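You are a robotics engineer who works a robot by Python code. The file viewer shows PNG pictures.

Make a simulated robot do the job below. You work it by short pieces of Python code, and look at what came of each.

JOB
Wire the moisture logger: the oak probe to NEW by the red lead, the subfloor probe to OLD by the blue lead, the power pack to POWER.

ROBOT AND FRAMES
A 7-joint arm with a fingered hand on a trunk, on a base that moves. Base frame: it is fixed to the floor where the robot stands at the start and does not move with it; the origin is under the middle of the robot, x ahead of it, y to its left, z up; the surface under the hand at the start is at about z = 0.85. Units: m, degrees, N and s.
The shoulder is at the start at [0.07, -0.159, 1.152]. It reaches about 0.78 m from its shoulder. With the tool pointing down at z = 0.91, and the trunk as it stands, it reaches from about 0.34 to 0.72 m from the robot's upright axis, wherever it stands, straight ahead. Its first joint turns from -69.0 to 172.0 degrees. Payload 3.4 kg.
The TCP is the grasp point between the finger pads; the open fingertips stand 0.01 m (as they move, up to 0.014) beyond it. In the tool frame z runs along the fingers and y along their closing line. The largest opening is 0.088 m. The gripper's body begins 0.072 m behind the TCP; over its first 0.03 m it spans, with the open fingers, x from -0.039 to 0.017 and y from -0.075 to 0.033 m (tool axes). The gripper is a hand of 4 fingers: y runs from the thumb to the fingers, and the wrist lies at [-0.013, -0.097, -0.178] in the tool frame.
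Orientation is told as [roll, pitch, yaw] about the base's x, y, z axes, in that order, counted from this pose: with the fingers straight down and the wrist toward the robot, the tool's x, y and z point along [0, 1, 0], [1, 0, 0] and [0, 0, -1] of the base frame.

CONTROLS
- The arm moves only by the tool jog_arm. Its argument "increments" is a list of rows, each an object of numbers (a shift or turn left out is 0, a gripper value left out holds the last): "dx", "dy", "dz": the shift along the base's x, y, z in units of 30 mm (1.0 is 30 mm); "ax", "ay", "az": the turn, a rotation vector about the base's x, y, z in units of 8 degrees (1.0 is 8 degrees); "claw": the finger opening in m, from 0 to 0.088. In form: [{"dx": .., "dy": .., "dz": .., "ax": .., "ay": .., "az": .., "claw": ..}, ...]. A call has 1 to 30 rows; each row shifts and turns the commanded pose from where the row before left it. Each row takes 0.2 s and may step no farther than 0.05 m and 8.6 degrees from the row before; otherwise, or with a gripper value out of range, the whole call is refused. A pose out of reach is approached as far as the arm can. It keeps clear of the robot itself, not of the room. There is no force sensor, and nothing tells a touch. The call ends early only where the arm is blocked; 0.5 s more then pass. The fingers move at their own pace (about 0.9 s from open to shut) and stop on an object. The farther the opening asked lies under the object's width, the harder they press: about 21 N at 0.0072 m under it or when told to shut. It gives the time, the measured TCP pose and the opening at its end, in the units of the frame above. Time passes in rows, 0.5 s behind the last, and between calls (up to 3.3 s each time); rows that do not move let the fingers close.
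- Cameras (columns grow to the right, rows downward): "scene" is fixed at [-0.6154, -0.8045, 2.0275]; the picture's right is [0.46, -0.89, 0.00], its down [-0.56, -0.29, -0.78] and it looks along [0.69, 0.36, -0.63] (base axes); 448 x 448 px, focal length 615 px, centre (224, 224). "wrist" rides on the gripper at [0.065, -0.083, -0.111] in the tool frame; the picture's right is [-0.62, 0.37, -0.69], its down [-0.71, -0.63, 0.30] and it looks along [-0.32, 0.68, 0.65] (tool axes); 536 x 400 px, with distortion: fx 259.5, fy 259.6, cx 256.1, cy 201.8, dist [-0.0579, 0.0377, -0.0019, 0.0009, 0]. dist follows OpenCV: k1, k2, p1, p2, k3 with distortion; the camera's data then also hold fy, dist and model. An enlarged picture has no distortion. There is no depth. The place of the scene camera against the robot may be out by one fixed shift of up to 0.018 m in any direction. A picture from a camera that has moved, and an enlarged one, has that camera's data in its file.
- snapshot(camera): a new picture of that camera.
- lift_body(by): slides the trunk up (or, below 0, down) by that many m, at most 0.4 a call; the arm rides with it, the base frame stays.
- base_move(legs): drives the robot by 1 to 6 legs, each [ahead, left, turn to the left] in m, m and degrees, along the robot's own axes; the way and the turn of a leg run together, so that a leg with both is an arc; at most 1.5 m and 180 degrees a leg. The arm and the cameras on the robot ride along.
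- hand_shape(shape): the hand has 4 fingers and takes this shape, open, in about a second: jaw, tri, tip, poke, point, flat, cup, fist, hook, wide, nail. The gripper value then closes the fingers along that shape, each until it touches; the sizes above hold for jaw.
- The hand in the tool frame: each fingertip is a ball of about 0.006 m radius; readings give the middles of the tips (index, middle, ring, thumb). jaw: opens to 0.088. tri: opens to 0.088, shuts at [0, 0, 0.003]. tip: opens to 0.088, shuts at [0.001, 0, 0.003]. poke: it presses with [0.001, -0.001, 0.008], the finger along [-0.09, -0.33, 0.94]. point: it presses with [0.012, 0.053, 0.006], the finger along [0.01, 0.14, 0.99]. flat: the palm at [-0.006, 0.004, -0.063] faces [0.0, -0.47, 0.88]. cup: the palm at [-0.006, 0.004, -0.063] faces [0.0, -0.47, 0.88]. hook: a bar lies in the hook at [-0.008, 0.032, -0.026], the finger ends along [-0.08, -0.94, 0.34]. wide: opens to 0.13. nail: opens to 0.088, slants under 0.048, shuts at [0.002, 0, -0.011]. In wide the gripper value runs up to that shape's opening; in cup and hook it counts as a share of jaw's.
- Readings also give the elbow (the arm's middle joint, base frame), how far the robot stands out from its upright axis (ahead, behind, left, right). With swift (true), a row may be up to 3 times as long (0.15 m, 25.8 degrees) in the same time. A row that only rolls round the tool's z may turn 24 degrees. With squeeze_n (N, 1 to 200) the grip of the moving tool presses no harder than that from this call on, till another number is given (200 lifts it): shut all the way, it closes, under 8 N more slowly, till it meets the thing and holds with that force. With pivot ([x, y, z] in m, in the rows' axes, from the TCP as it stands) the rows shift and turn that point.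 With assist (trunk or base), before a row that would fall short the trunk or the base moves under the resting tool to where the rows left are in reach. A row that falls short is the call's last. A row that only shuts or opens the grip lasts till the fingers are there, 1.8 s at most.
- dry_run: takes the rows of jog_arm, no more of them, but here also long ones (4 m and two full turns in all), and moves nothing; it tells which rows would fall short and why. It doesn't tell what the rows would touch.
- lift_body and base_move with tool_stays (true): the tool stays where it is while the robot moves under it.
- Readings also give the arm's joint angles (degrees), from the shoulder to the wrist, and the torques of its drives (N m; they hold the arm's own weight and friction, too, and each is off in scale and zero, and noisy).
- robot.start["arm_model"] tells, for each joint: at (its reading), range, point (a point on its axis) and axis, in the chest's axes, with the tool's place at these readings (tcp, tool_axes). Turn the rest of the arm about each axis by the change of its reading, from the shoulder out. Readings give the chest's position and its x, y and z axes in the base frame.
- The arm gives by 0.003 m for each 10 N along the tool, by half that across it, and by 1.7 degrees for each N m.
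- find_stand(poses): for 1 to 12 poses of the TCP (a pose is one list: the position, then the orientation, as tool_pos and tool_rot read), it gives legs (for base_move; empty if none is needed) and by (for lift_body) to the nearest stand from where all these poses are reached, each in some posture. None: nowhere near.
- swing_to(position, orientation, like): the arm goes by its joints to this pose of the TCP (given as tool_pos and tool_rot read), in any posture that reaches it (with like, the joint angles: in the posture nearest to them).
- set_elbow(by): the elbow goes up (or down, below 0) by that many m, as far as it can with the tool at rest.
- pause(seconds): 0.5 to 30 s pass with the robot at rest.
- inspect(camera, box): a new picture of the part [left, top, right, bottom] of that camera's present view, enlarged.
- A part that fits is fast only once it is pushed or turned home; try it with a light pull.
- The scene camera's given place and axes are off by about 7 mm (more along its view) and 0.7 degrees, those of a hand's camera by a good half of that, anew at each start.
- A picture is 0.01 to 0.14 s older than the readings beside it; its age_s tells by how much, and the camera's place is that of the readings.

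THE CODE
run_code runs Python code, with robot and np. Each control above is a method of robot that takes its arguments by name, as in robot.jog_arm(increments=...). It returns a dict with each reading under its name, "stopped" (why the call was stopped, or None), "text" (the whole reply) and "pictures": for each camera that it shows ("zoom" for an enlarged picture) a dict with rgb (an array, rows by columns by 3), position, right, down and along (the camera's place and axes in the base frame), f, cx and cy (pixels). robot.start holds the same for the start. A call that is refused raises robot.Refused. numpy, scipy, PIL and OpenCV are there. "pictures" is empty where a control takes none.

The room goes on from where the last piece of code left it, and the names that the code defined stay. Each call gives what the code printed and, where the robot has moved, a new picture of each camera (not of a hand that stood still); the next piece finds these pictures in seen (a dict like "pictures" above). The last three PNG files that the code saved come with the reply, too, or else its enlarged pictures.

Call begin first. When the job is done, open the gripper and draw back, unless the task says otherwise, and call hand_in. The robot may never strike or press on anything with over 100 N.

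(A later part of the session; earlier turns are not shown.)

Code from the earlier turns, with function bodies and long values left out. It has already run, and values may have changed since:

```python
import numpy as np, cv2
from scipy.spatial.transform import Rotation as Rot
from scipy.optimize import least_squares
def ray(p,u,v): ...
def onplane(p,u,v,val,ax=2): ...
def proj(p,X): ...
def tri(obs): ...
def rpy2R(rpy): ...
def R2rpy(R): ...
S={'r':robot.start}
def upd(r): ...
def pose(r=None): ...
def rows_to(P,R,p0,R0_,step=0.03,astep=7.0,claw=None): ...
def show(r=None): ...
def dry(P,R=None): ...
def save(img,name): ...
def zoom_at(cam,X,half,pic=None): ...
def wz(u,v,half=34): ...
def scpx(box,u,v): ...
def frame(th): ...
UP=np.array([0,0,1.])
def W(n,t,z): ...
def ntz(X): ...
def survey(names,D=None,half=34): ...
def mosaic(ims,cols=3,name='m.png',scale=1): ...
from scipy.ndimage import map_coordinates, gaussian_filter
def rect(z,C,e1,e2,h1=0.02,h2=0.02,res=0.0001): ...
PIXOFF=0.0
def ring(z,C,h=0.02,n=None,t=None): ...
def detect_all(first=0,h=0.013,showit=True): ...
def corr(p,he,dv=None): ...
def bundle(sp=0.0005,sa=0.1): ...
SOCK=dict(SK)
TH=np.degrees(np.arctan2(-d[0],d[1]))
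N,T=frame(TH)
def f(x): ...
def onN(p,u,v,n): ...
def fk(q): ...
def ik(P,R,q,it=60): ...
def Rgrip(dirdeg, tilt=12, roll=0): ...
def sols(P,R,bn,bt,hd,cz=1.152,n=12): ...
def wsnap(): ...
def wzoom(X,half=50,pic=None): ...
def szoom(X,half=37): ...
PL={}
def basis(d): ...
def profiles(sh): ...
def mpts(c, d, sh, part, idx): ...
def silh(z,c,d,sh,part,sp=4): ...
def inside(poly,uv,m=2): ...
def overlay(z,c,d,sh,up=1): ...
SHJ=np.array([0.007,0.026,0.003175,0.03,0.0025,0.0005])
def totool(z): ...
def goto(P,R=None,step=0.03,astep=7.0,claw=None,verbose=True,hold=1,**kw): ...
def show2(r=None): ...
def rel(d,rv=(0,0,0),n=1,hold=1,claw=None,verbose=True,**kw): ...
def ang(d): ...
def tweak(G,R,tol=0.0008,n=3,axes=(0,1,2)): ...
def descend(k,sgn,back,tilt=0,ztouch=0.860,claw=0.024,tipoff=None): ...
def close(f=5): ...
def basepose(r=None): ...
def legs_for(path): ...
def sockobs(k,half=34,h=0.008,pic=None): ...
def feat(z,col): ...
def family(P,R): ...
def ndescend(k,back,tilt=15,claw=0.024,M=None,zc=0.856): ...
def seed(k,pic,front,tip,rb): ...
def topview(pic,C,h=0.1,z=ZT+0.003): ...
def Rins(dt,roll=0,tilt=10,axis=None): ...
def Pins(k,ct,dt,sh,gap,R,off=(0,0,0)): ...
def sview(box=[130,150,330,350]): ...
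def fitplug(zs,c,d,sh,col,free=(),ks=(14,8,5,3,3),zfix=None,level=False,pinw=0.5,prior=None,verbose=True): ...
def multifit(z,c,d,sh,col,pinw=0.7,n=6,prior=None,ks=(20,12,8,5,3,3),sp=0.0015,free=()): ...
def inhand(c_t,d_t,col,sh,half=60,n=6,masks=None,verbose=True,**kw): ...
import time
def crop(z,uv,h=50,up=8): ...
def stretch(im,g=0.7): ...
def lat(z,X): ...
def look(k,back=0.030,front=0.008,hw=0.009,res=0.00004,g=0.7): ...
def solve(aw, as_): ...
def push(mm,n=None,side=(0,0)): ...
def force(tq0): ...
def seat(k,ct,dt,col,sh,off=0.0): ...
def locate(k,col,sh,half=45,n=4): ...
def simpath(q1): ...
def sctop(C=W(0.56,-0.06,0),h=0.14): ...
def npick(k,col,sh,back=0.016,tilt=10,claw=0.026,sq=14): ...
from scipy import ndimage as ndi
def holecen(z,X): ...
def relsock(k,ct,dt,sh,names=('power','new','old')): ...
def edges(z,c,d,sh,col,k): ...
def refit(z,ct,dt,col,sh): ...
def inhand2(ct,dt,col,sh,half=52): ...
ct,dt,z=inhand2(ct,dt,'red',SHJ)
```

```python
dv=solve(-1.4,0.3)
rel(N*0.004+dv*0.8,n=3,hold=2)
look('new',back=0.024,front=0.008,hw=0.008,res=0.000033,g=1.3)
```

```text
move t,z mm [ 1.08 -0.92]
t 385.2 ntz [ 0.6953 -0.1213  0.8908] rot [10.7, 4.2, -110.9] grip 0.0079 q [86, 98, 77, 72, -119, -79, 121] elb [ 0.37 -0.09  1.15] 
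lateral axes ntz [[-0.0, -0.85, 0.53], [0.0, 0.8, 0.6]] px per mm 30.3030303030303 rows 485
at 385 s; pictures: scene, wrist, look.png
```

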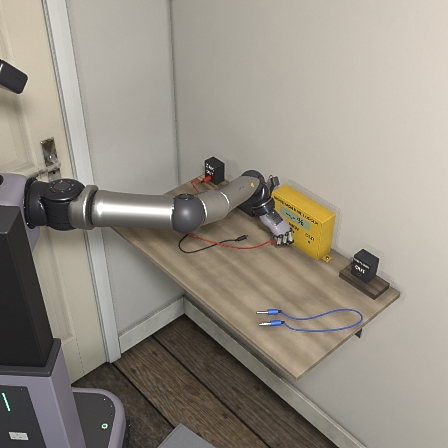

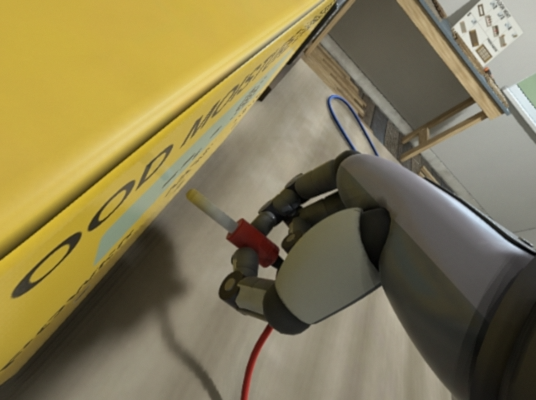

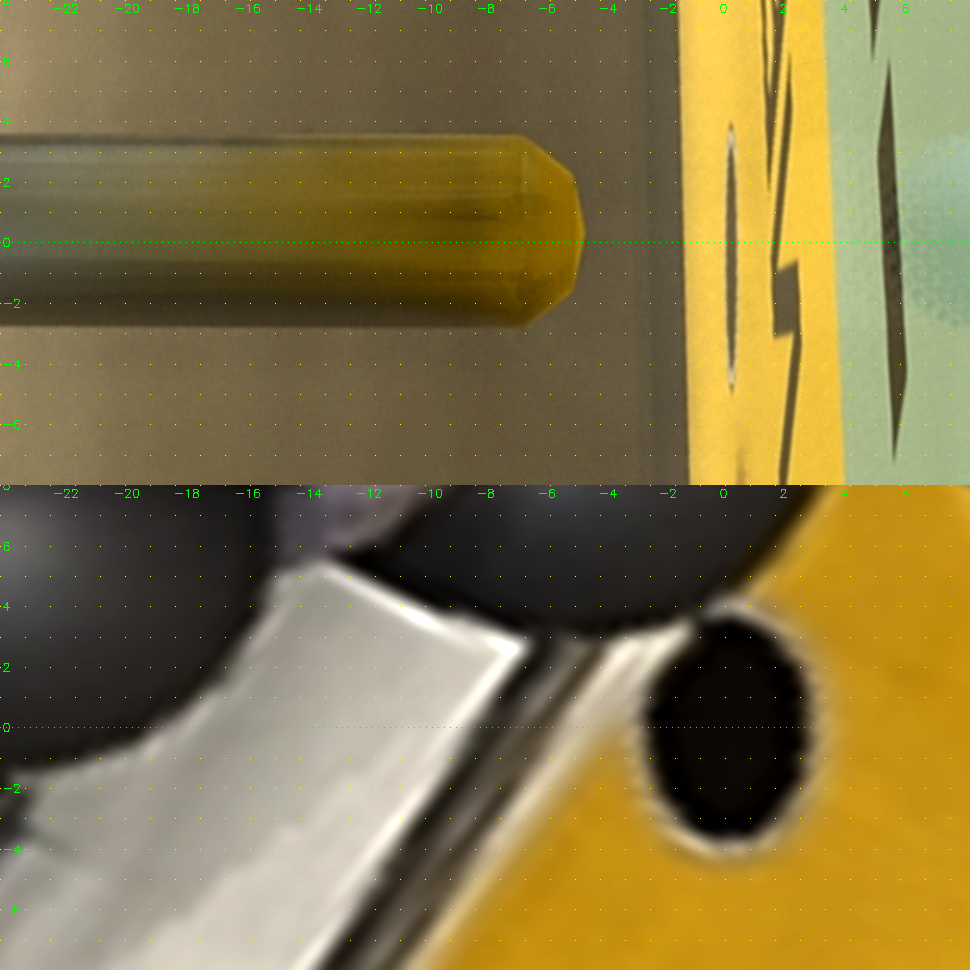

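```python
dv=solve(-0.9,0.3)
rel(N*0.003+dv*0.9,n=3,hold=2);TQ0=np.array(S['r']['joint torques']);a0=wz(225,215,50)['rgb']
look('new',back=0.024,front=0.008,hw=0.008,res=0.00005,g=1.3)
push(4);print(force(TQ0));a1=wz(225,215,50)['rgb']
push(4);print(force(TQ0));a2=wz(225,215,50)['rgb']
mosaic([a0,a1,a2],3)
```

```text
move t,z mm [ 0.75 -0.5 ]
t 386.3 ntz [ 0.6973 -0.1183  0.8893] rot [10.7, 4.2, -110.9] grip 0.0084 q [86, 97, 76, 71, -119, -79, 122] elb [ 0.37 -0.09  1.15] 
lateral axes ntz [[-0.0, -0.84, 0.55], [0.0, 0.8, 0.6]] px per mm 20.0 rows 320
t 387.2 ntz [ 0.7019 -0.1185  0.8893] rot [10.6, 4.4, -111.0] grip 0.0084 q [86, 96, 76, 70, -118, -78, 121] elb [ 0.38 -0.09  1.15] 
moved [ 4.6 -0.1  0. ] tips [0.0023, 0.0087, -0.0106] [0.0018, -0.0131, -0.0121] tq [3.88, -0.14, 4.16, -1.66, -0.38, 0.06, -0.06]
[ 0.8 -0.2 -0.7]
t 388.1 ntz [ 0.7047 -0.1185  0.8898] rot [10.6, 4.3, -111.0] grip 0.0084 q [86, 95, 76, 68, -118, -78, 120] elb [ 0.38 -0.09  1.15] 
moved [ 2.8 -0.1  0.5] tips [0.0023, 0.0087, -0.0106] [0.003, -0.0129, -0.0118] tq [4.23, -0.49, 4.33, -1.49, -0.43, 0.0, 0.04]
[0.4 0.2 0.6]
at 388 s; pictures: scene, wrist, look.png, m.png
```

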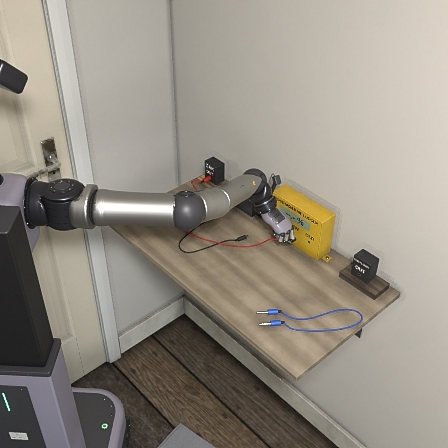

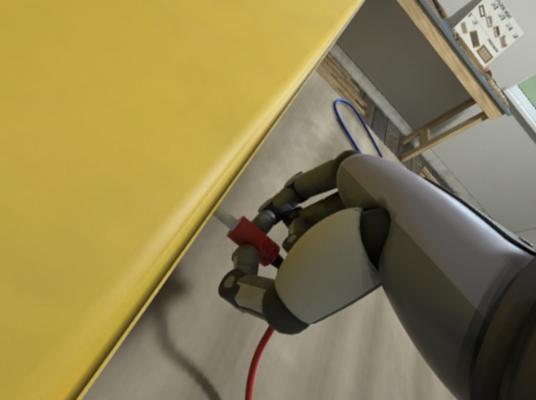

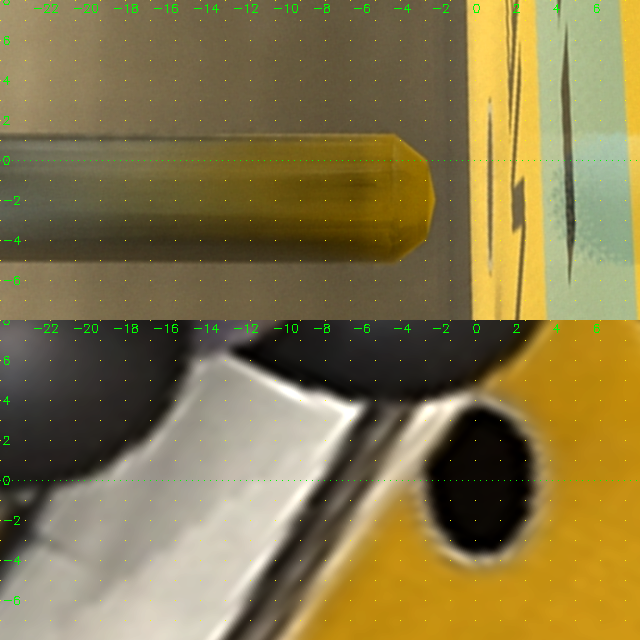

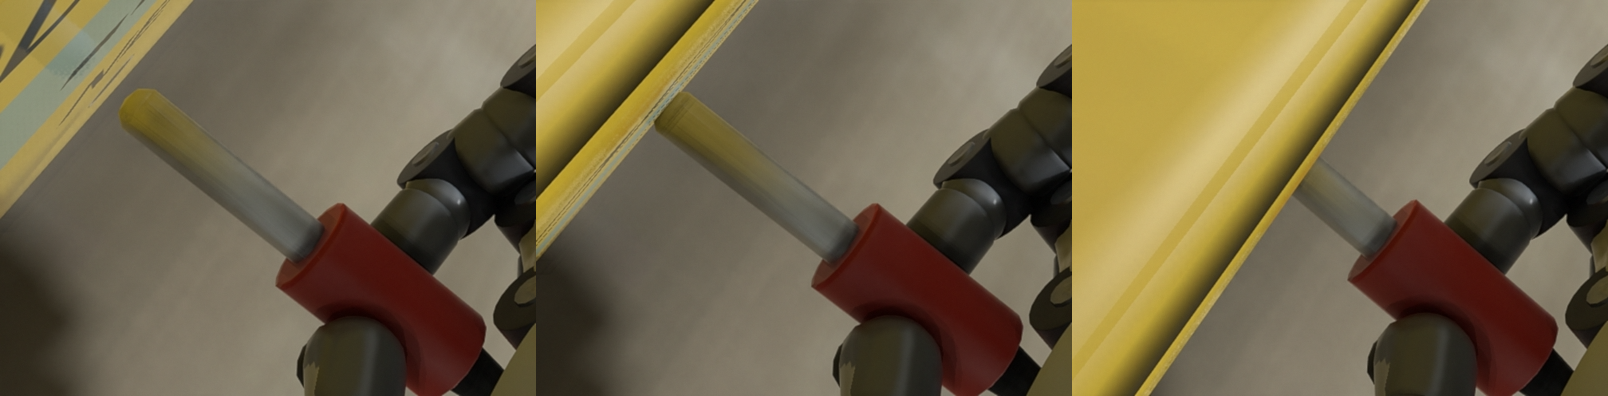

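```python
r=upd(robot.jog_arm(increments=[{'claw':0.0},{'dx':0.0}],squeeze_n=20))
for mm in (7,7,6,4):
    push(mm);F=force(TQ0);print('force',F)
    if F[0]>18: break
for i in range(5):
    if F[0]>17 or pose()[0]@N>0.7375: break
    push(2.5);F=force(TQ0);print('force',F)
mosaic([szoom(SOCK['new']-N*0.02+UP*0.05,50)['rgb']],1,scale=1.5)
```

```text
t 390.4 ntz [ 0.7114 -0.1192  0.8895] rot [10.6, 4.3, -111.1] grip 0.0072 q [86, 93, 76, 65, -118, -78, 119] elb [ 0.39 -0.08  1.15] 
moved [ 6.6 -0.7 -0.5] tips [0.0028, 0.0077, -0.0105] [0.0017, -0.0118, -0.0115] tq [4.82, -0.25, 4.89, -1.33, -0.56, 0.58, 0.05]
force [3.3 0.3 0.1]
t 391.7 ntz [ 0.7163 -0.1206  0.8902] rot [10.7, 4.3, -111.1] grip 0.0068 q [86, 92, 75, 63, -117, -77, 118] elb [ 0.39 -0.08  1.15] 
moved [ 4.8 -1.3  0.7] tips [0.0028, 0.0077, -0.0105] [0.0011, -0.0104, -0.0113] tq [6.36, -2.22, 6.2, -1.99, -1.43, 2.03, 0.22]
force [12.1 -1.2  0.4]
t 393.0 ntz [ 0.7216 -0.1206  0.8887] rot [10.7, 4.3, -111.1] grip 0.0068 q [86, 90, 75, 60, -116, -76, 117] elb [ 0.4  -0.07  1.14] 
moved [ 5.3 -0.  -1.5] tips [0.0028, 0.0077, -0.0105] [0.0001, -0.0116, -0.0115] tq [6.47, -1.7, 5.89, -2.92, -1.79, 2.22, 0.26]
force [14.1 -3.5 -0.3]
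t 394.0 ntz [ 0.7247 -0.1206  0.8887] rot [10.7, 4.1, -111.2] grip 0.0068 q [86, 89, 75, 58, -115, -76, 117] elb [ 0.4  -0.06  1.15] 
moved [ 3.1 -0.1  0. ] tips [0.0028, 0.0077, -0.0105] [0.0001, -0.0115, -0.0123] tq [7.75, -2.56, 6.55, -2.88, -1.86, 2.68, 0.34]
force [16.2 -2.8  1. ]
t 394.6 ntz [ 0.7283 -0.1201  0.889 ] rot [10.6, 4.1, -111.1] grip 0.0069 q [86, 88, 75, 57, -115, -76, 117] elb [ 0.4  -0.06  1.14] 
moved [3.6 0.6 0.3] tips [0.0028, 0.0077, -0.0105] [0.002, -0.0124, -0.0118] tq [7.09, -2.19, 5.26, -2.27, -1.11, 1.89, 0.19]
force [11.3 -1.6 -1.3]
t 395.3 ntz [ 0.7314 -0.1199  0.8884] rot [10.6, 4.2, -111.1] grip 0.0069 q [86, 88, 74, 56, -115, -75, 116] elb [ 0.41 -0.06  1.14] 
moved [ 3.1  0.2 -0.6] tips [0.0028, 0.0077, -0.0105] [0.002, -0.0124, -0.0118] tq [6.79, -1.5, 5.56, -2.63, -1.26, 1.94, 0.21]
force [11.7 -2.2 -0.5]
t 396.0 ntz [ 0.7332 -0.1205  0.8894] rot [10.7, 4.2, -111.2] grip 0.0069 q [86, 87, 74, 54, -114, -75, 116] elb [ 0.41 -0.06  1.14] 
moved [ 1.7 -0.7  1. ] tips [0.0028, 0.0077, -0.0105] [0.002, -0.0124, -0.0118] tq [6.98, -2.02, 5.49, -2.46, -1.15, 2.03, 0.25]
force [12.1 -1.8 -1. ]
t 396.7 ntz [ 0.7334 -0.1206  0.8889] rot [10.6, 4.1, -111.2] grip 0.0068 q [86, 87, 74, 54, -114, -75, 115] elb [ 0.41 -0.05  1.14] 
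moved [ 0.2 -0.  -0.5] tips [0.0028, 0.0077, -0.0105] [0.0016, -0.012, -0.0114] tq [8.01, -2.43, 6.64, -2.67, -1.72, 2.71, 0.36]
force [15.7 -2.1  2.2]
t 397.5 ntz [ 0.7361 -0.1207  0.89  ] rot [10.6, 4.1, -111.3] grip 0.0068 q [86, 86, 74, 52, -113, -74, 115] elb [ 0.41 -0.05  1.14] 
moved [ 2.7 -0.1  1.1] tips [0.0028, 0.0077, -0.0105] [-0.0012, -0.0106, -0.0125] tq [8.94, -2.81, 6.37, -2.48, -1.71, 2.94, 0.27]
force [16.7 -2.   1.7]
at 398 s; pictures: scene, wrist, m.png
```

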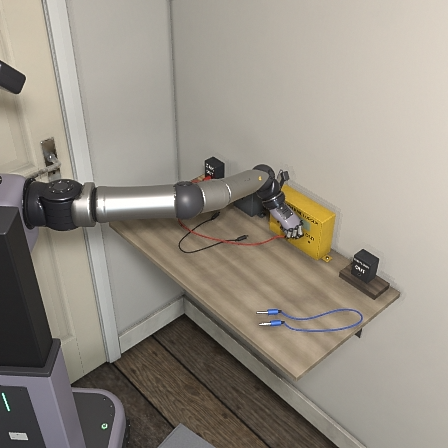

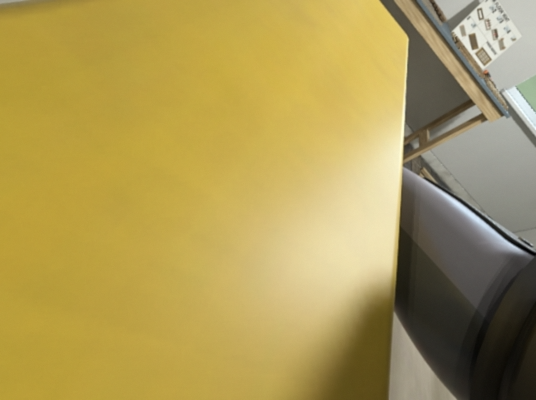

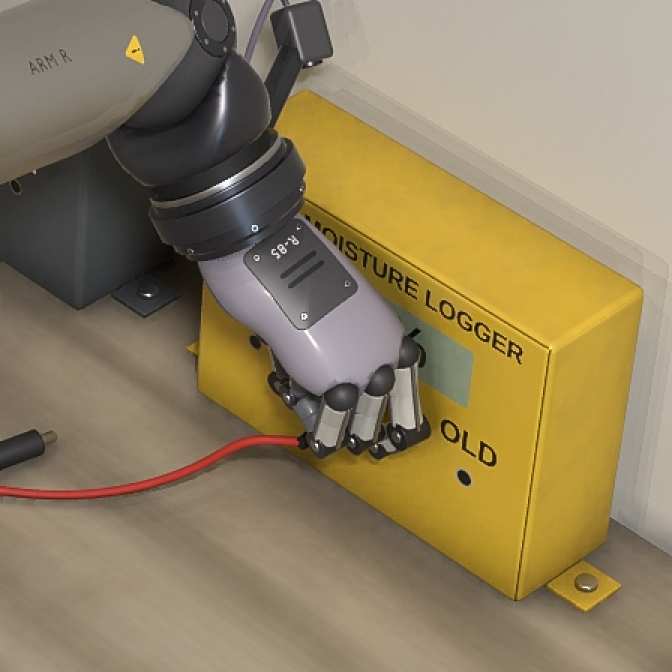

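```python
def release(k,back=-7):
    push(back,n=3);print(force(TQ0))
    rel([0,0,0],claw=0.03,hold=4)
    rel(UP*0.02-N*0.004,n=4,verbose=False)
    rel(UP*0.012+N*(0.700-pose()[0]@N),n=4)
    look(k,back=0.036,front=0.008,hw=0.01,res=0.00005,g=1.0)
release('new')
```

```text
t 398.6 ntz [ 0.7347 -0.12    0.888 ] rot [10.7, 4.2, -111.2] grip 0.0066 q [86, 87, 74, 55, -114, -75, 116] elb [ 0.41 -0.06  1.14] 
moved [-1.4  0.7 -2. ] tips [0.0028, 0.0077, -0.0105] [0.0, -0.0106, -0.0121] tq [6.41, -1.2, 4.73, -0.49, -0.23, 0.59, -0.04]
[2.4 2.3 0.7]
t 400.6 ntz [ 0.7341 -0.1183  0.8888] rot [10.6, 4.0, -111.0] grip 0.0306 q [86, 87, 74, 55, -114, -75, 116] elb [ 0.41 -0.06  1.14] 
t 403.2 ntz [ 0.7012 -0.1179  0.9213] rot [10.6, 4.0, -111.0] grip 0.0306 q [91, 98, 79, 72, -122, -85, 118] elb [ 0.37 -0.1   1.15] 
lateral axes ntz [[0.0, -0.89, 0.45], [0.0, 0.8, 0.6]] px per mm 20.0 rows 400
at 403 s; pictures: scene, wrist, look.png
```

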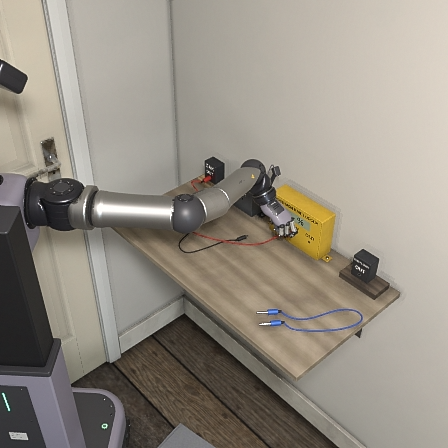

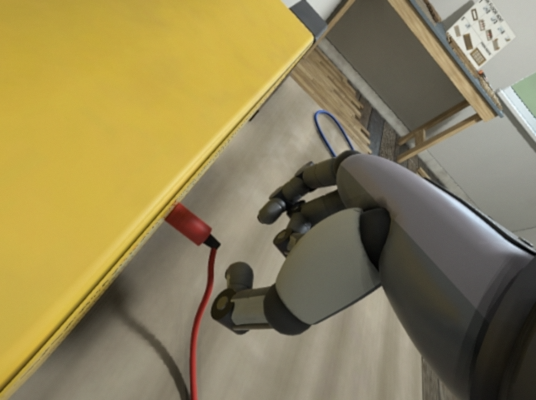

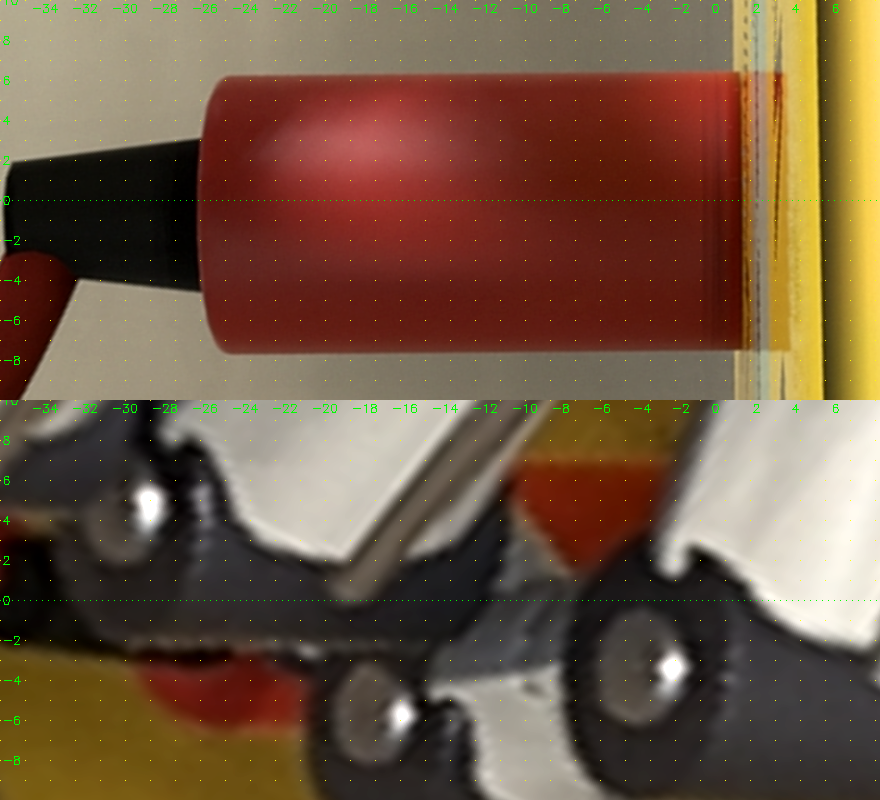

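```python
goto(W(0.64,-0.12,0.96),step=0.02)
goto(W(0.58,-0.08,1.03),rpy2R([0,0,-60]))
h=basepose()[2];L=legs_for([(-0.07,0.18,h),(-0.07,0.18,55),(-0.07,-0.14,55)]);print(L)
r=upd(robot.base_move(legs=L));show2();print(basepose(),r['stands out'])
z=robot.inspect(camera='scene',box=[0,248,260,448])
```

```text
t 404.4 ntz [ 0.6386 -0.1223  0.9629] rot [10.7, 4.0, -111.0] grip 0.0306 q [93, 112, 86, 92, -125, -96, 119] elb [ 0.32 -0.14  1.15] 
t 406.9 ntz [ 0.5799 -0.0778  1.0275] rot [0.0, -0.3, -60.1] grip 0.0306 q [92, 128, 100, 118, -122, -89, 72] elb [ 0.24 -0.16  1.15] 
[[-0.0677925455367807, 0.06453700523455769, 0.0], [0.0, 0.0, 10.832423823683044], [-0.2621286541724774, -0.18354445963233476, 0.0]]
t 410.6 ntz [ 0.5268 -0.2876  1.0297] rot [-0.2, -0.1, -49.1] grip 0.0306 q [91, 128, 100, 118, -121, -89, 72] elb [ 0.21 -0.44  1.15] 
(np.float64(-0.07143687196458358), np.float64(-0.1394795444641102), np.float64(55.36757617631696)) [0.296, 0.247, 0.264, 0.625]
at 411 s; pictures: scene, wrist, 721_zoom.png
```

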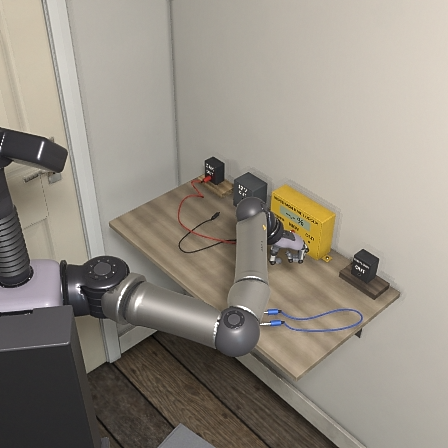

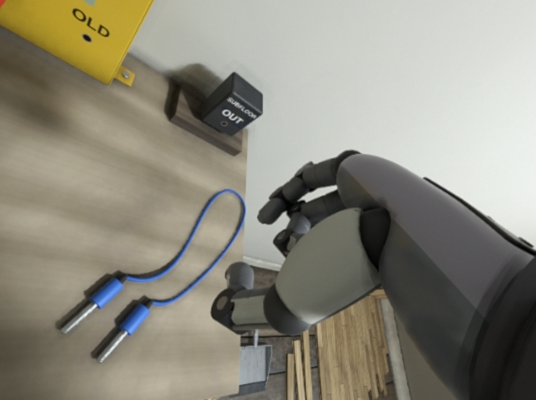

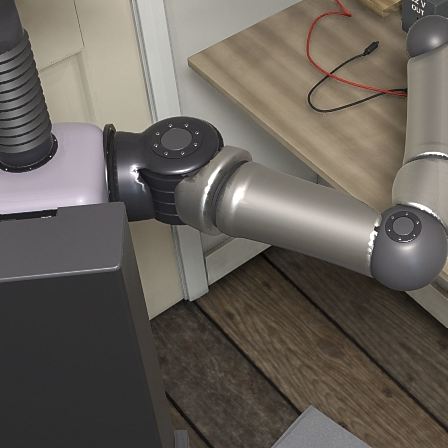

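```python
upd(robot.hand_shape(shape='tri'))
goto(W(0.52,-0.28,0.96),rpy2R([0,0,0]),claw=0.025)
c,d=PL['blu1'];Rg=Rgrip(ang(d),0,0)
print(dry(c-0.03*d+UP*0.05,Rg))
goto(c-0.03*d+UP*0.05,Rg)
im1=locate('blu1','blu',SHJ);im2=locate('blu2','blu',SHJ)
mosaic([im1,im2],2)
```

```text
t 413.8 ntz [ 0.5186 -0.2783  0.9605] rot [0.0, 0.0, -0.1] grip 0.0247 q [96, 138, 86, 114, -102, -55, 14] elb [ 0.16 -0.45  1.14] 
every row is in reach
fingertips at the last pose, as now bent (base frame): [[0.411, -0.426, 0.905], [0.42, -0.438, 0.905], [0.406, -0.463, 0.954], [0.384, -0.453, 0.905]]
t 415.4 ntz [ 0.5247 -0.2805  0.9088] rot [0.1, -0.1, 34.3] grip 0.0247 q [106, 133, 75, 96, -77, -58, -41] elb [ 0.19 -0.44  1.1 ] 
blu1 [ 0.5005 -0.2621  0.8571] dir 123.1 score 286 moved [ 0.0013 -0.0005 -0.0009]
blu2 [ 0.4776 -0.2938  0.8574] dir 124.8 score 318 moved [ 0.0006 -0.0005 -0.0006]
at 415 s; pictures: scene, wrist, m.png
```

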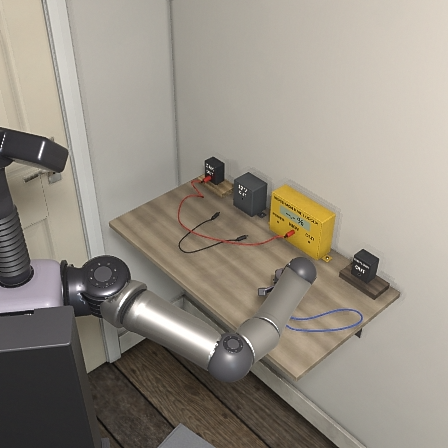

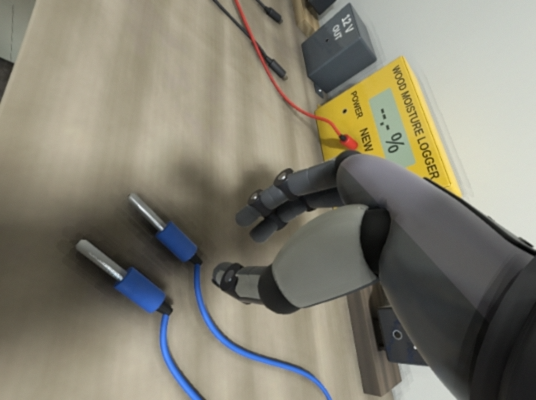

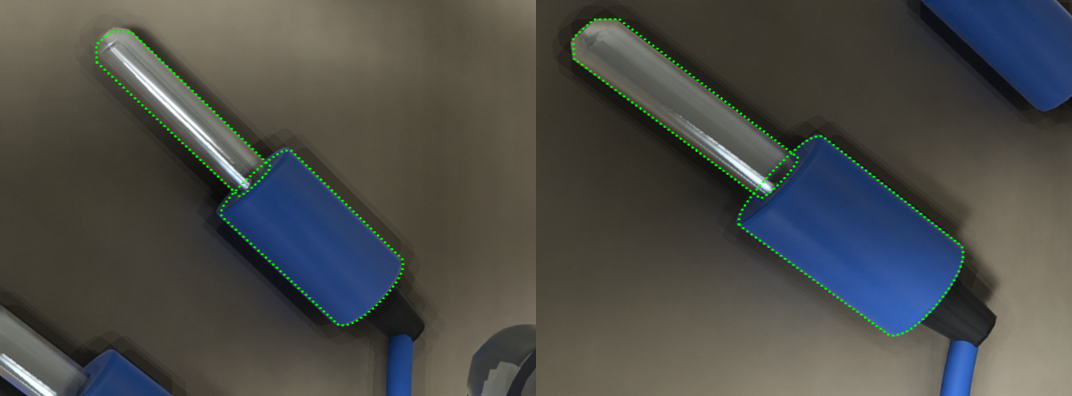

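```python
descend('blu1',1,0.013)
a0=wz(245,245,50)['rgb'];close(5);a1=wz(245,245,50)['rgb']
r=rel([0,0,0.016],n=4);print(r['fingertips']);a2=wz(245,245,50)['rgb']
mosaic([a0,a1,a2],3)
```

```text
t 418.2 ntz [ 0.5099 -0.2684  0.8747] rot [0.0, 0.3, 33.5] grip 0.0241 q [105, 135, 69, 100, -80, -52, -39] elb [ 0.19 -0.44  1.1 ] 
t 420.7 ntz [ 0.5117 -0.2673  0.8624] rot [0.1, 0.0, 33.1] grip 0.0241 q [107, 135, 67, 99, -81, -51, -39] elb [ 0.19 -0.44  1.09] 
t 421.6 ntz [ 0.5101 -0.2684  0.8609] rot [0.1, -0.2, 33.1] grip 0.024 q [107, 135, 66, 99, -81, -50, -40] elb [ 0.19 -0.44  1.09] 
err tool mm [-0.9  0.3  2.1]
closed 0.0082 [[0.0075, 0.0097, 0.0039], [-0.0076, 0.0108, 0.0032], [-0.021, -0.0054, -0.0504], [0.0005, -0.0123, 0.0025]] [ 0.5097 -0.2686  0.8612]
t 424.7 ntz [ 0.5105 -0.2696  0.8761] rot [0.0, 0.0, 33.0] grip 0.0076 q [106, 135, 70, 100, -80, -52, -39] elb [ 0.18 -0.44  1.1 ] 
[[0.0075, 0.0097, 0.0039], [-0.0076, 0.0108, 0.0032], [-0.0202, -0.0058, -0.054], [0.0005, -0.0123, 0.0025]]
at 425 s; pictures: scene, wrist, m.png
```

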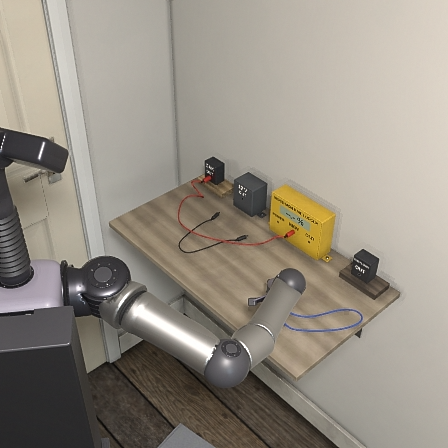

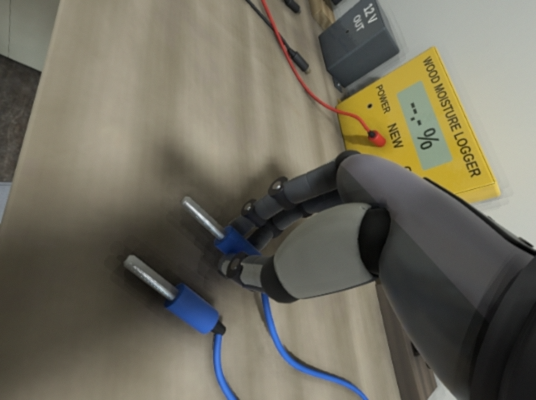

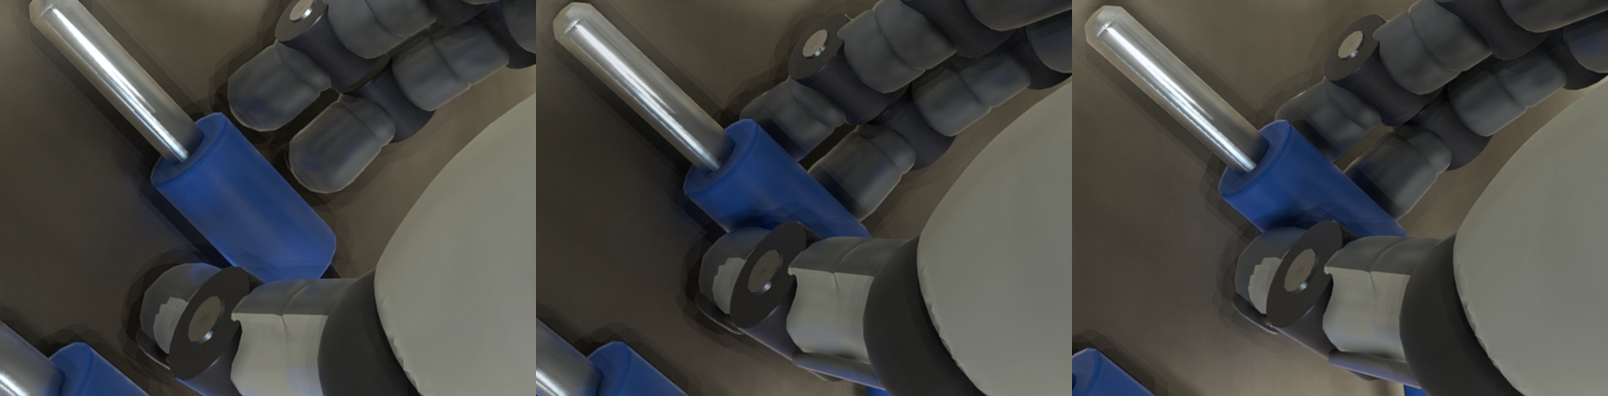

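```python
upd(robot.jog_arm(increments=[{'claw':0.0}],squeeze_n=8))
Rg=Rgrip(TH+105,0,0)
goto(W(0.56,-0.16,0.876),Rg,step=0.01,astep=4)
goto(W(0.56,-0.16,0.866),Rg,step=0.005)
rel([0,0,0.8602-pose()[0][2]],n=3)
p,R=pose();PL['blu1']=(p+R@np.array([0.0106,-0.001,0.003]),R[:,0])
rel([0,0,0],claw=0.028,hold=4)
rel([0,0,0.05],n=5)
upd(robot.hand_shape(shape='nail'))
c,d=PL['blu1'];goto(c-0.03*d+UP*0.045,Rgrip(ang(d),12,0),claw=0.026,hold=4)
im=locate('blu1','blu',SHJ,n=6);mosaic([im,topview(wsnap(),PL['blu1'][0])],2)
```

```text
t 428.3 ntz [ 0.5601 -0.1597  0.8763] rot [-0.2, 0.2, -4.6] grip 0.0085 q [108, 115, 60, 108, -128, -52, 48] elb [ 0.27 -0.4   1.11] 
t 429.3 ntz [ 0.5585 -0.1594  0.8659] rot [0.1, -0.1, -5.1] grip 0.0085 q [108, 115, 58, 108, -130, -50, 50] elb [ 0.27 -0.4   1.12] 
t 430.2 ntz [ 0.5581 -0.1591  0.8611] rot [0.1, -0.1, -5.1] grip 0.0085 q [108, 115, 57, 108, -131, -49, 50] elb [ 0.27 -0.4   1.11] 
t 432.2 ntz [ 0.5579 -0.159   0.861 ] rot [0.1, -0.1, -5.1] grip 0.0276 q [108, 115, 57, 108, -131, -49, 50] elb [ 0.27 -0.4   1.11] 
t 433.7 ntz [ 0.5581 -0.158   0.9111] rot [0.1, -0.1, -5.1] grip 0.0276 q [108, 117, 66, 111, -126, -57, 45] elb [ 0.26 -0.4   1.12] 
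t 436.4 ntz [ 0.5642 -0.1798  0.9042] rot [11.8, -0.2, -5.0] grip 0.0263 q [110, 123, 66, 105, -111, -48, 33] elb [ 0.24 -0.42  1.11] 
blu1 [ 0.5511 -0.1486  0.8571] dir 90.8 score 279 moved [-0.0033  0.0005 -0.001 ]
at 436 s; pictures: scene, wrist, m.png
```

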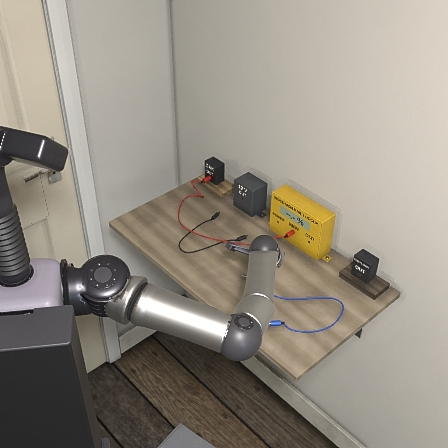

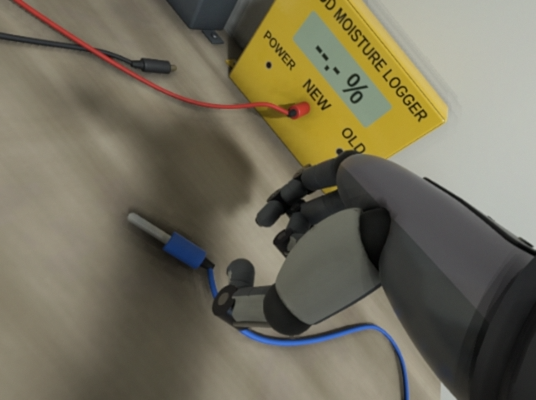

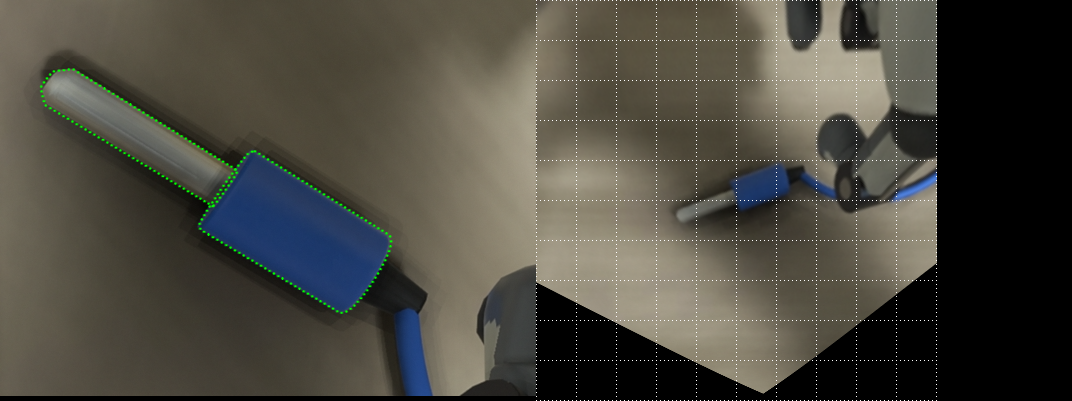

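```python
ct,dt=npick('blu1','blu',SHJ,back=0.017,tilt=12)
```

```text
t 440.1 ntz [ 0.5546 -0.1625  0.8599] rot [12.1, 0.2, 1.0] grip 0.026 q [110, 120, 57, 102, -108, -39, 28] elb [ 0.25 -0.41  1.1 ] 
t 442.6 ntz [ 0.5561 -0.1613  0.8493] rot [12.2, 0.1, 0.6] grip 0.026 q [110, 119, 55, 101, -109, -37, 29] elb [ 0.26 -0.41  1.1 ] 
err ntz mm [-0.6 -0.   5. ] zt 0.8442891610456116
t 443.4 ntz [ 0.5548 -0.1614  0.8462] rot [12.3, -0.1, 0.6] grip 0.026 q [110, 119, 54, 100, -109, -36, 29] elb [ 0.25 -0.41  1.1 ] 
closed 0.0166 [[0.0019, 0.0122, -0.0111], [-0.0068, -0.0026, -0.0403], [-0.0212, -0.0063, -0.0461], [0.0016, -0.0135, -0.0123]] [ 0.5557 -0.1619  0.8443]
t 445.5 ntz [ 0.5569 -0.1618  0.8516] rot [12.3, 0.1, 0.6] grip 0.0115 q [110, 119, 55, 101, -109, -37, 29] elb [ 0.25 -0.4   1.11] 
[[0.0027, 0.0119, -0.0115], [-0.0065, -0.003, -0.0458], [-0.021, -0.0062, -0.0523], [0.0018, -0.0121, -0.0125]]
0.0098 [[0.0027, 0.0119, -0.0115], [-0.0075, -0.0022, -0.0481], [-0.0208, -0.0026, -0.0551], [0.0015, -0.0103, -0.0122]]
t 447.7 ntz [ 0.5556 -0.1624  0.8764] rot [12.3, 0.1, 0.6] grip 0.0097 q [110, 121, 61, 103, -108, -42, 28] elb [ 0.25 -0.41  1.1 ] 
in hand 268 c [ 15.9  -1.8 -11.2] d [ 0.972 -0.088  0.216] tip [45.1 -4.5 -4.8]
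in hand 264 c [ 15.8  -2.  -11.5] d [ 0.978 -0.125  0.167] tip [45.2 -5.7 -6.5]
in hand 264 c [ 15.9  -2.  -11.5] d [ 0.978 -0.125  0.167] tip [45.2 -5.7 -6.5]
at 448 s; pictures: scene, wrist, m.png
```

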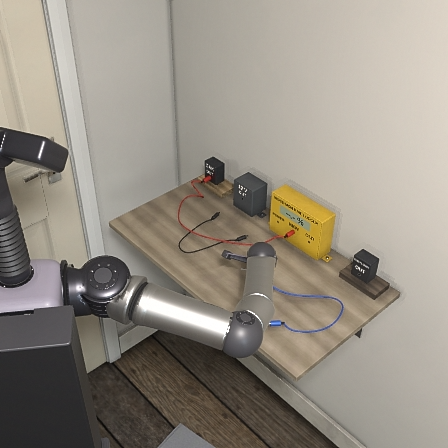

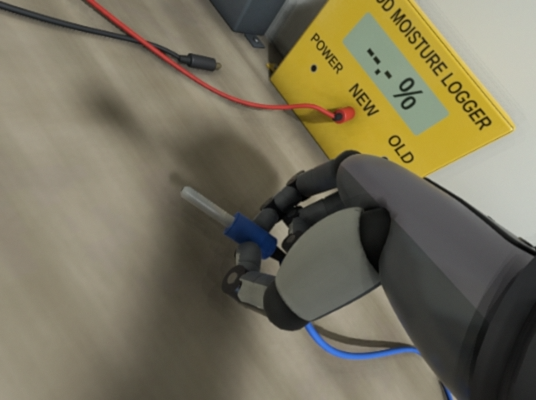

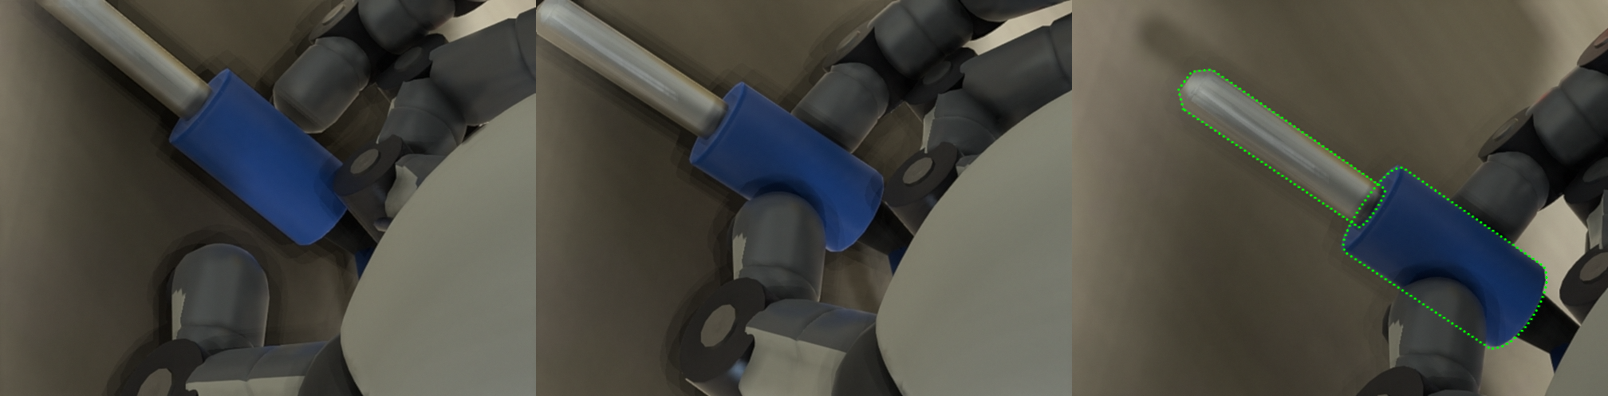

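```python
rel(UP*0.035,n=4)
Ri=Rins(dt,roll=4,tilt=12)
print(dry(W(0.57,-0.18,0.91),Ri))
goto(W(0.57,-0.18,0.91),Ri,step=0.01,astep=4)
L=legs_for([(-0.026,-0.13,basepose()[2])]);print(L)
r=upd(robot.base_move(legs=L));show2();print(basepose(),r['stands out'],r['chest position'])
ct,dt,z=inhand2(ct,dt,'blu',SHJ);save(overlay(z,ct,dt,SHJ),'o.png')
Ri=Rins(dt,roll=4,tilt=12)
print(dry(Pins('old',ct,dt,SHJ,-0.042,Ri),Ri));print(family(Pins('old',ct,dt,SHJ,-0.038,Ri),Ri)[::6])
```

```text
t 449.0 ntz [ 0.5563 -0.1616  0.9111] rot [12.3, 0.1, 0.6] grip 0.0097 q [109, 121, 68, 105, -106, -48, 27] elb [ 0.24 -0.41  1.11] 
every row is in reach
fingertips at the last pose, as now bent (base frame): [[0.471, -0.374, 0.92], [0.459, -0.357, 0.956], [0.446, -0.349, 0.959], [0.478, -0.355, 0.922]]
t 455.3 ntz [ 0.5696 -0.1826  0.9105] rot [12.2, 3.8, -114.5] grip 0.0097 q [116, 91, 52, 92, -116, -103, 156] elb [ 0.35 -0.32  1.15] 
[[0.033680327236731235, -0.031917509967040056, 0.0]]
t 456.6 ntz [ 0.616  -0.1722  0.9099] rot [12.0, 3.7, -114.9] grip 0.0098 q [116, 90, 52, 92, -115, -103, 156] elb [ 0.39 -0.31  1.15] 
(np.float64(-0.02204809075763733), np.float64(-0.1400070772994815), np.float64(55.167576176316956)) [0.449, 0.252, 0.263, 0.574] [-0.0662, -0.1228, 1.1565]
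in hand 194 c [14.4  2.8 -8.7] d [0.969 0.052 0.24 ] tip [43.5  4.4 -1.5]
in hand 190 c [14.   3.  -8.6] d [0.971 0.048 0.235] tip [43.1  4.5 -1.5]
in hand 190 c [14.1  3.  -8.6] d [0.971 0.046 0.233] tip [43.2  4.4 -1.6]
every row is in reach
fingertips at the last pose, as now bent (base frame): [[0.634, -0.429, 0.901], [0.619, -0.414, 0.936], [0.605, -0.408, 0.938], [0.641, -0.41, 0.903]]
[[  72.     72.     96.     49.   -122.    -86.    130.      0.42   -0.23    1.12]
 [  88.     71.     70.     49.   -111.    -82.    132.      0.42   -0.22    1.14]
 [ 103.     67.     42.     49.    -98.    -76.    134.      0.43   -0.21    1.16]
 [ 113.     59.     14.     49.    -78.    -67.    133.      0.43   -0.18    1.19]]
at 457 s; pictures: scene, wrist, o.png
```

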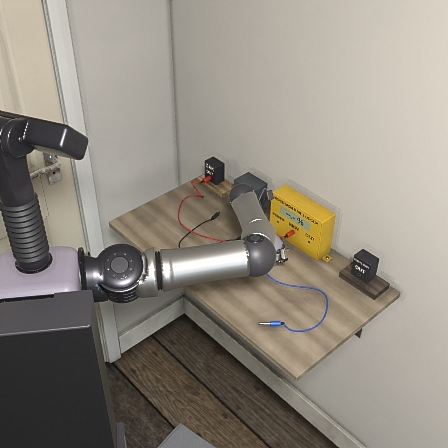

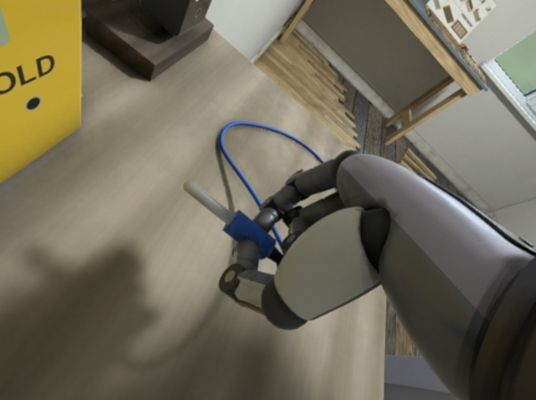

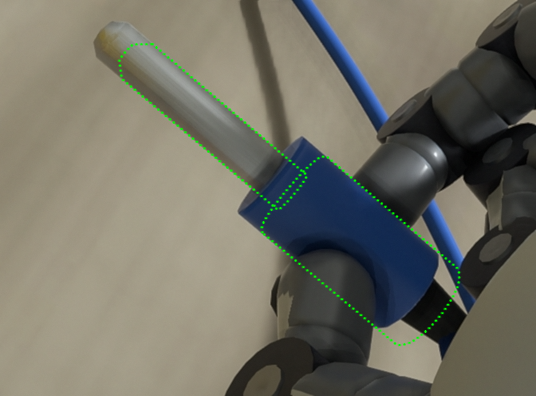

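```python
def inhand2(ct,dt,col,sh,half=56):
    p,R=pose();z=totool(wzoom(p+R@(ct+(sh[3]-sh[1])/2*dt),half));best=None
    for sft in (0,0.003,-0.003):
        d0=dt.copy();ry=ct-z['position'];ry-=dt*(ry@dt);ry/=np.linalg.norm(ry)
        c,d,_=fitplug([z],ct+sft*dt,d0,sh,col,ks=(30,20,12,6,3),pinw=0.01,verbose=False,prior=lambda c,d:[((d-d0)@ry)/0.002])
        if best is None or fitplug.score>best[0]: best=(fitplug.score,c,d)
    c,d=refit(z,best[1],best[2],col,sh);return c,d,z
ct,dt,z=inhand2(np.array([0.017,0,-0.011]),np.array([0.976,0.02,0.216]),'blu',SHJ);i0=overlay(z,ct,dt,SHJ)
Ri=Rins(dt,roll=4,tilt=12);G=Pins('old',ct,dt,SHJ,0.024,Ri);print(R2rpy(Ri),ntz(G))
goto(G,Ri,step=0.008,astep=3)
ct,dt,z=inhand2(ct,dt,'blu',SHJ);i1=overlay(z,ct,dt,SHJ)
e=relsock('old',ct,dt,SHJ)
mosaic([i0,i1,szoom(SOCK['old']-N*0.03)['rgb']],3)
```

```text
in hand 219 c [14.1  2.4 -7.5] d [ 0.989 -0.058  0.133] tip [43.7  0.6 -3.5]
in hand 217 c [13.9  2.5 -7.3] d [ 0.99  -0.064  0.126] tip [43.6  0.6 -3.6]
in hand 217 c [13.8  2.6 -7.3] d [ 0.99  -0.064  0.126] tip [43.5  0.6 -3.5]
[   7.4515    3.869  -113.0731] [ 0.6759 -0.1771  0.8918]
t 459.1 ntz [ 0.6749 -0.1767  0.8933] rot [7.6, 4.0, -113.0] grip 0.0103 q [109, 77, 48, 67, -104, -91, 142] elb [ 0.42 -0.25  1.16] 
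in hand 227 c [16.3  3.5 -6.3] d [ 0.987 -0.047  0.154] tip [45.9  2.1 -1.7]
in hand 227 c [16.2  3.5 -6.3] d [ 0.988 -0.051  0.148] tip [45.9  1.9 -1.9]
in hand 226 c [16.2  3.5 -6.3] d [ 0.987 -0.048  0.152] tip [45.9  2.1 -1.7]
['old'] res [0. 0.] cam corr [-0.9 -0.4  0.1] [-0.02  0.03 -0.02]
socket-tip ntz mm [23.66  1.48 -0.15] axis off deg (t,z) [-0.5 -1.1]
at 459 s; pictures: scene, wrist, m.png
```

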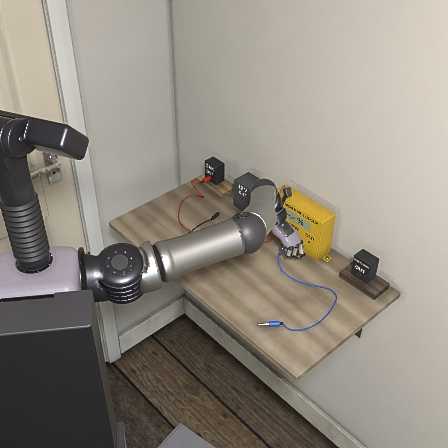

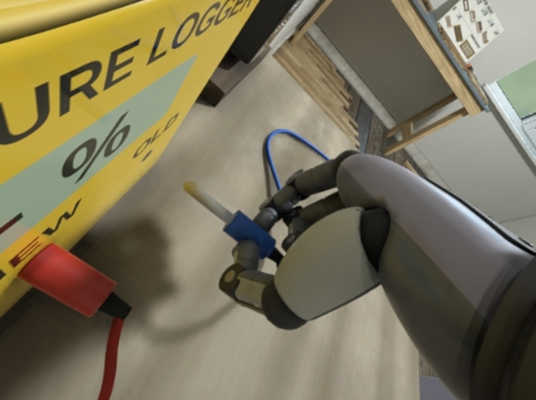

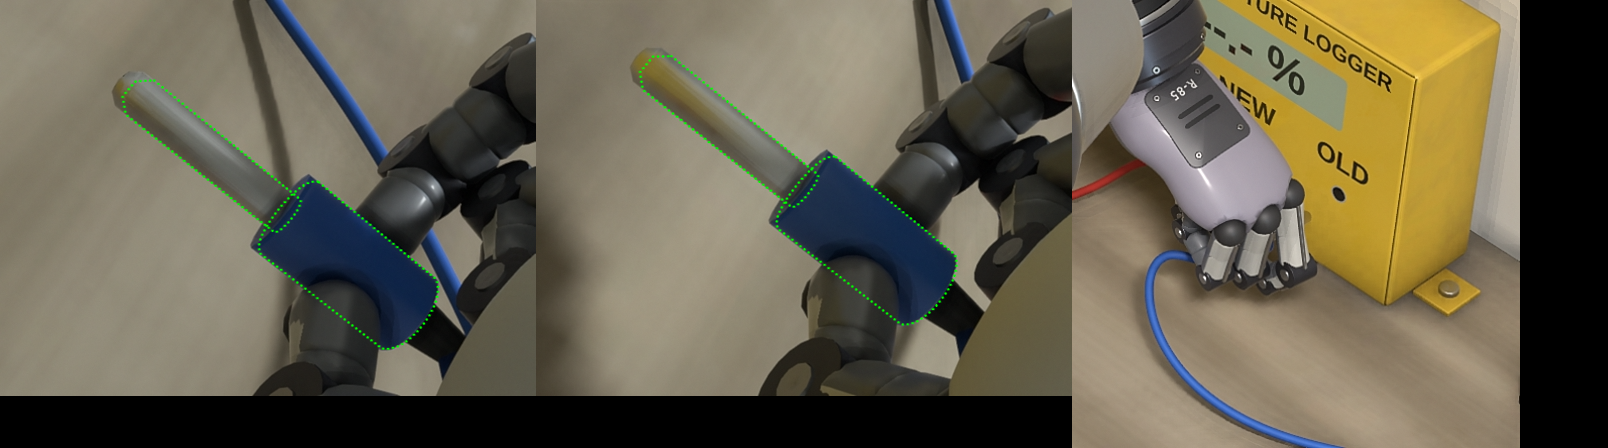

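```python
_edges0=edges
def edges(z,c,d,sh,col,k):
    out=_edges0(z,c,d,sh,col,k)
    if k>5: return out
    # drop the colour-only front arc, add both halves of the front rim with a general edge
    res=[]
    for part,idx,q,nr in out:
        if part=='body':
            m=~((idx[:,0]>=2)&(idx[:,2]>=2));idx,q,nr=idx[m],q[m],nr[m]
        res.append((part,idx,q,nr))
    if (z['position']-c)@d<0.002: return out
    ph=np.linspace(0,2*np.pi,90,endpoint=False);dd,e1,e2=basis(d)
    nrm=np.cos(ph)[:,None]*e1+np.sin(ph)[:,None]*e2;near=nrm@(z['position']-c)>0
    I=np.full(90,3);idx=np.c_[I,ph,np.where(near,2,3),ph,np.full(90,0.5)]
    uv=proj(z,mpts(c,d,sh,'body',idx));tg=np.roll(uv,-1,0)-np.roll(uv,1,0);tg/=np.linalg.norm(tg,axis=1)[:,None];nr=np.c_[tg[:,1],-tg[:,0]]
    ok=~inside(silh(z,c,d,sh,'pin',5)[3],uv,4)&~near
    idx,uv,nr=idx[ok],uv[ok],nr[ok]
    s=np.arange(-k,k+0.01,0.25);Q=uv[:,None]+s[None,:,None]*nr[:,None]
    G=lambda name:np.gradient(map_coordinates(feat(z,name),[Q[...,1],Q[...,0]],order=1),axis=1)*4
    g=np.hypot(0.4*G('blk'),1.5*G('lum'))*np.exp(-(s/k)**2/2*0.8);j=g.argmax(1);good=(g.max(1)>0.025)&(j>0)&(j<len(s)-1)
    res.append(('body',idx[good],Q[np.arange(len(j)),j][good],nr[good]))
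    return res
def refit(z,ct,dt,col,sh,deps=(-0.006,-0.004,-0.002,0,0.002),tilts=(-0.06,0,0.06)):
    res=[];rear=ct-sh[1]*dt;rr=rear-z['position'];rr/=np.linalg.norm(rr);ry=rr-dt*(rr@dt);ry/=np.linalg.norm(ry)
    for dep in deps:
        for a in tilts:
            d0=dt+a*ry;d0/=np.linalg.norm(d0)
            c,d,_=fitplug([z],rear+dep*rr+sh[1]*d0,d0,sh,col,ks=(5,4,3,3),pinw=0.8,verbose=False);res.append((fitplug.score,c,d))
    res.sort(key=lambda x:-x[0])
    for s_,c,d in res[:3]: print('in hand',round(s_),'c',(c*1000).round(1),'d',d.round(3),'tip',((c+d*sh[3])*1000).round(1))
    return res[0][1],res[0][2]
t0=time.time();ct,dt=refit(z,ct,dt,'blu',SHJ);print(time.time()-t0)
save(overlay(z,ct,dt,SHJ,3),'o.png')
```

```text
in hand 257 c [18.2  2.2 -7.6] d [0.975 0.009 0.223] tip [47.4  2.5 -0.9]
in hand 256 c [18.2  2.2 -7.6] d [0.975 0.009 0.224] tip [47.4  2.5 -0.9]
in hand 255 c [18.2  2.2 -7.6] d [0.975 0.007 0.221] tip [47.4  2.4 -1. ]
3.5264835357666016
at 459 s; pictures: o.png
```

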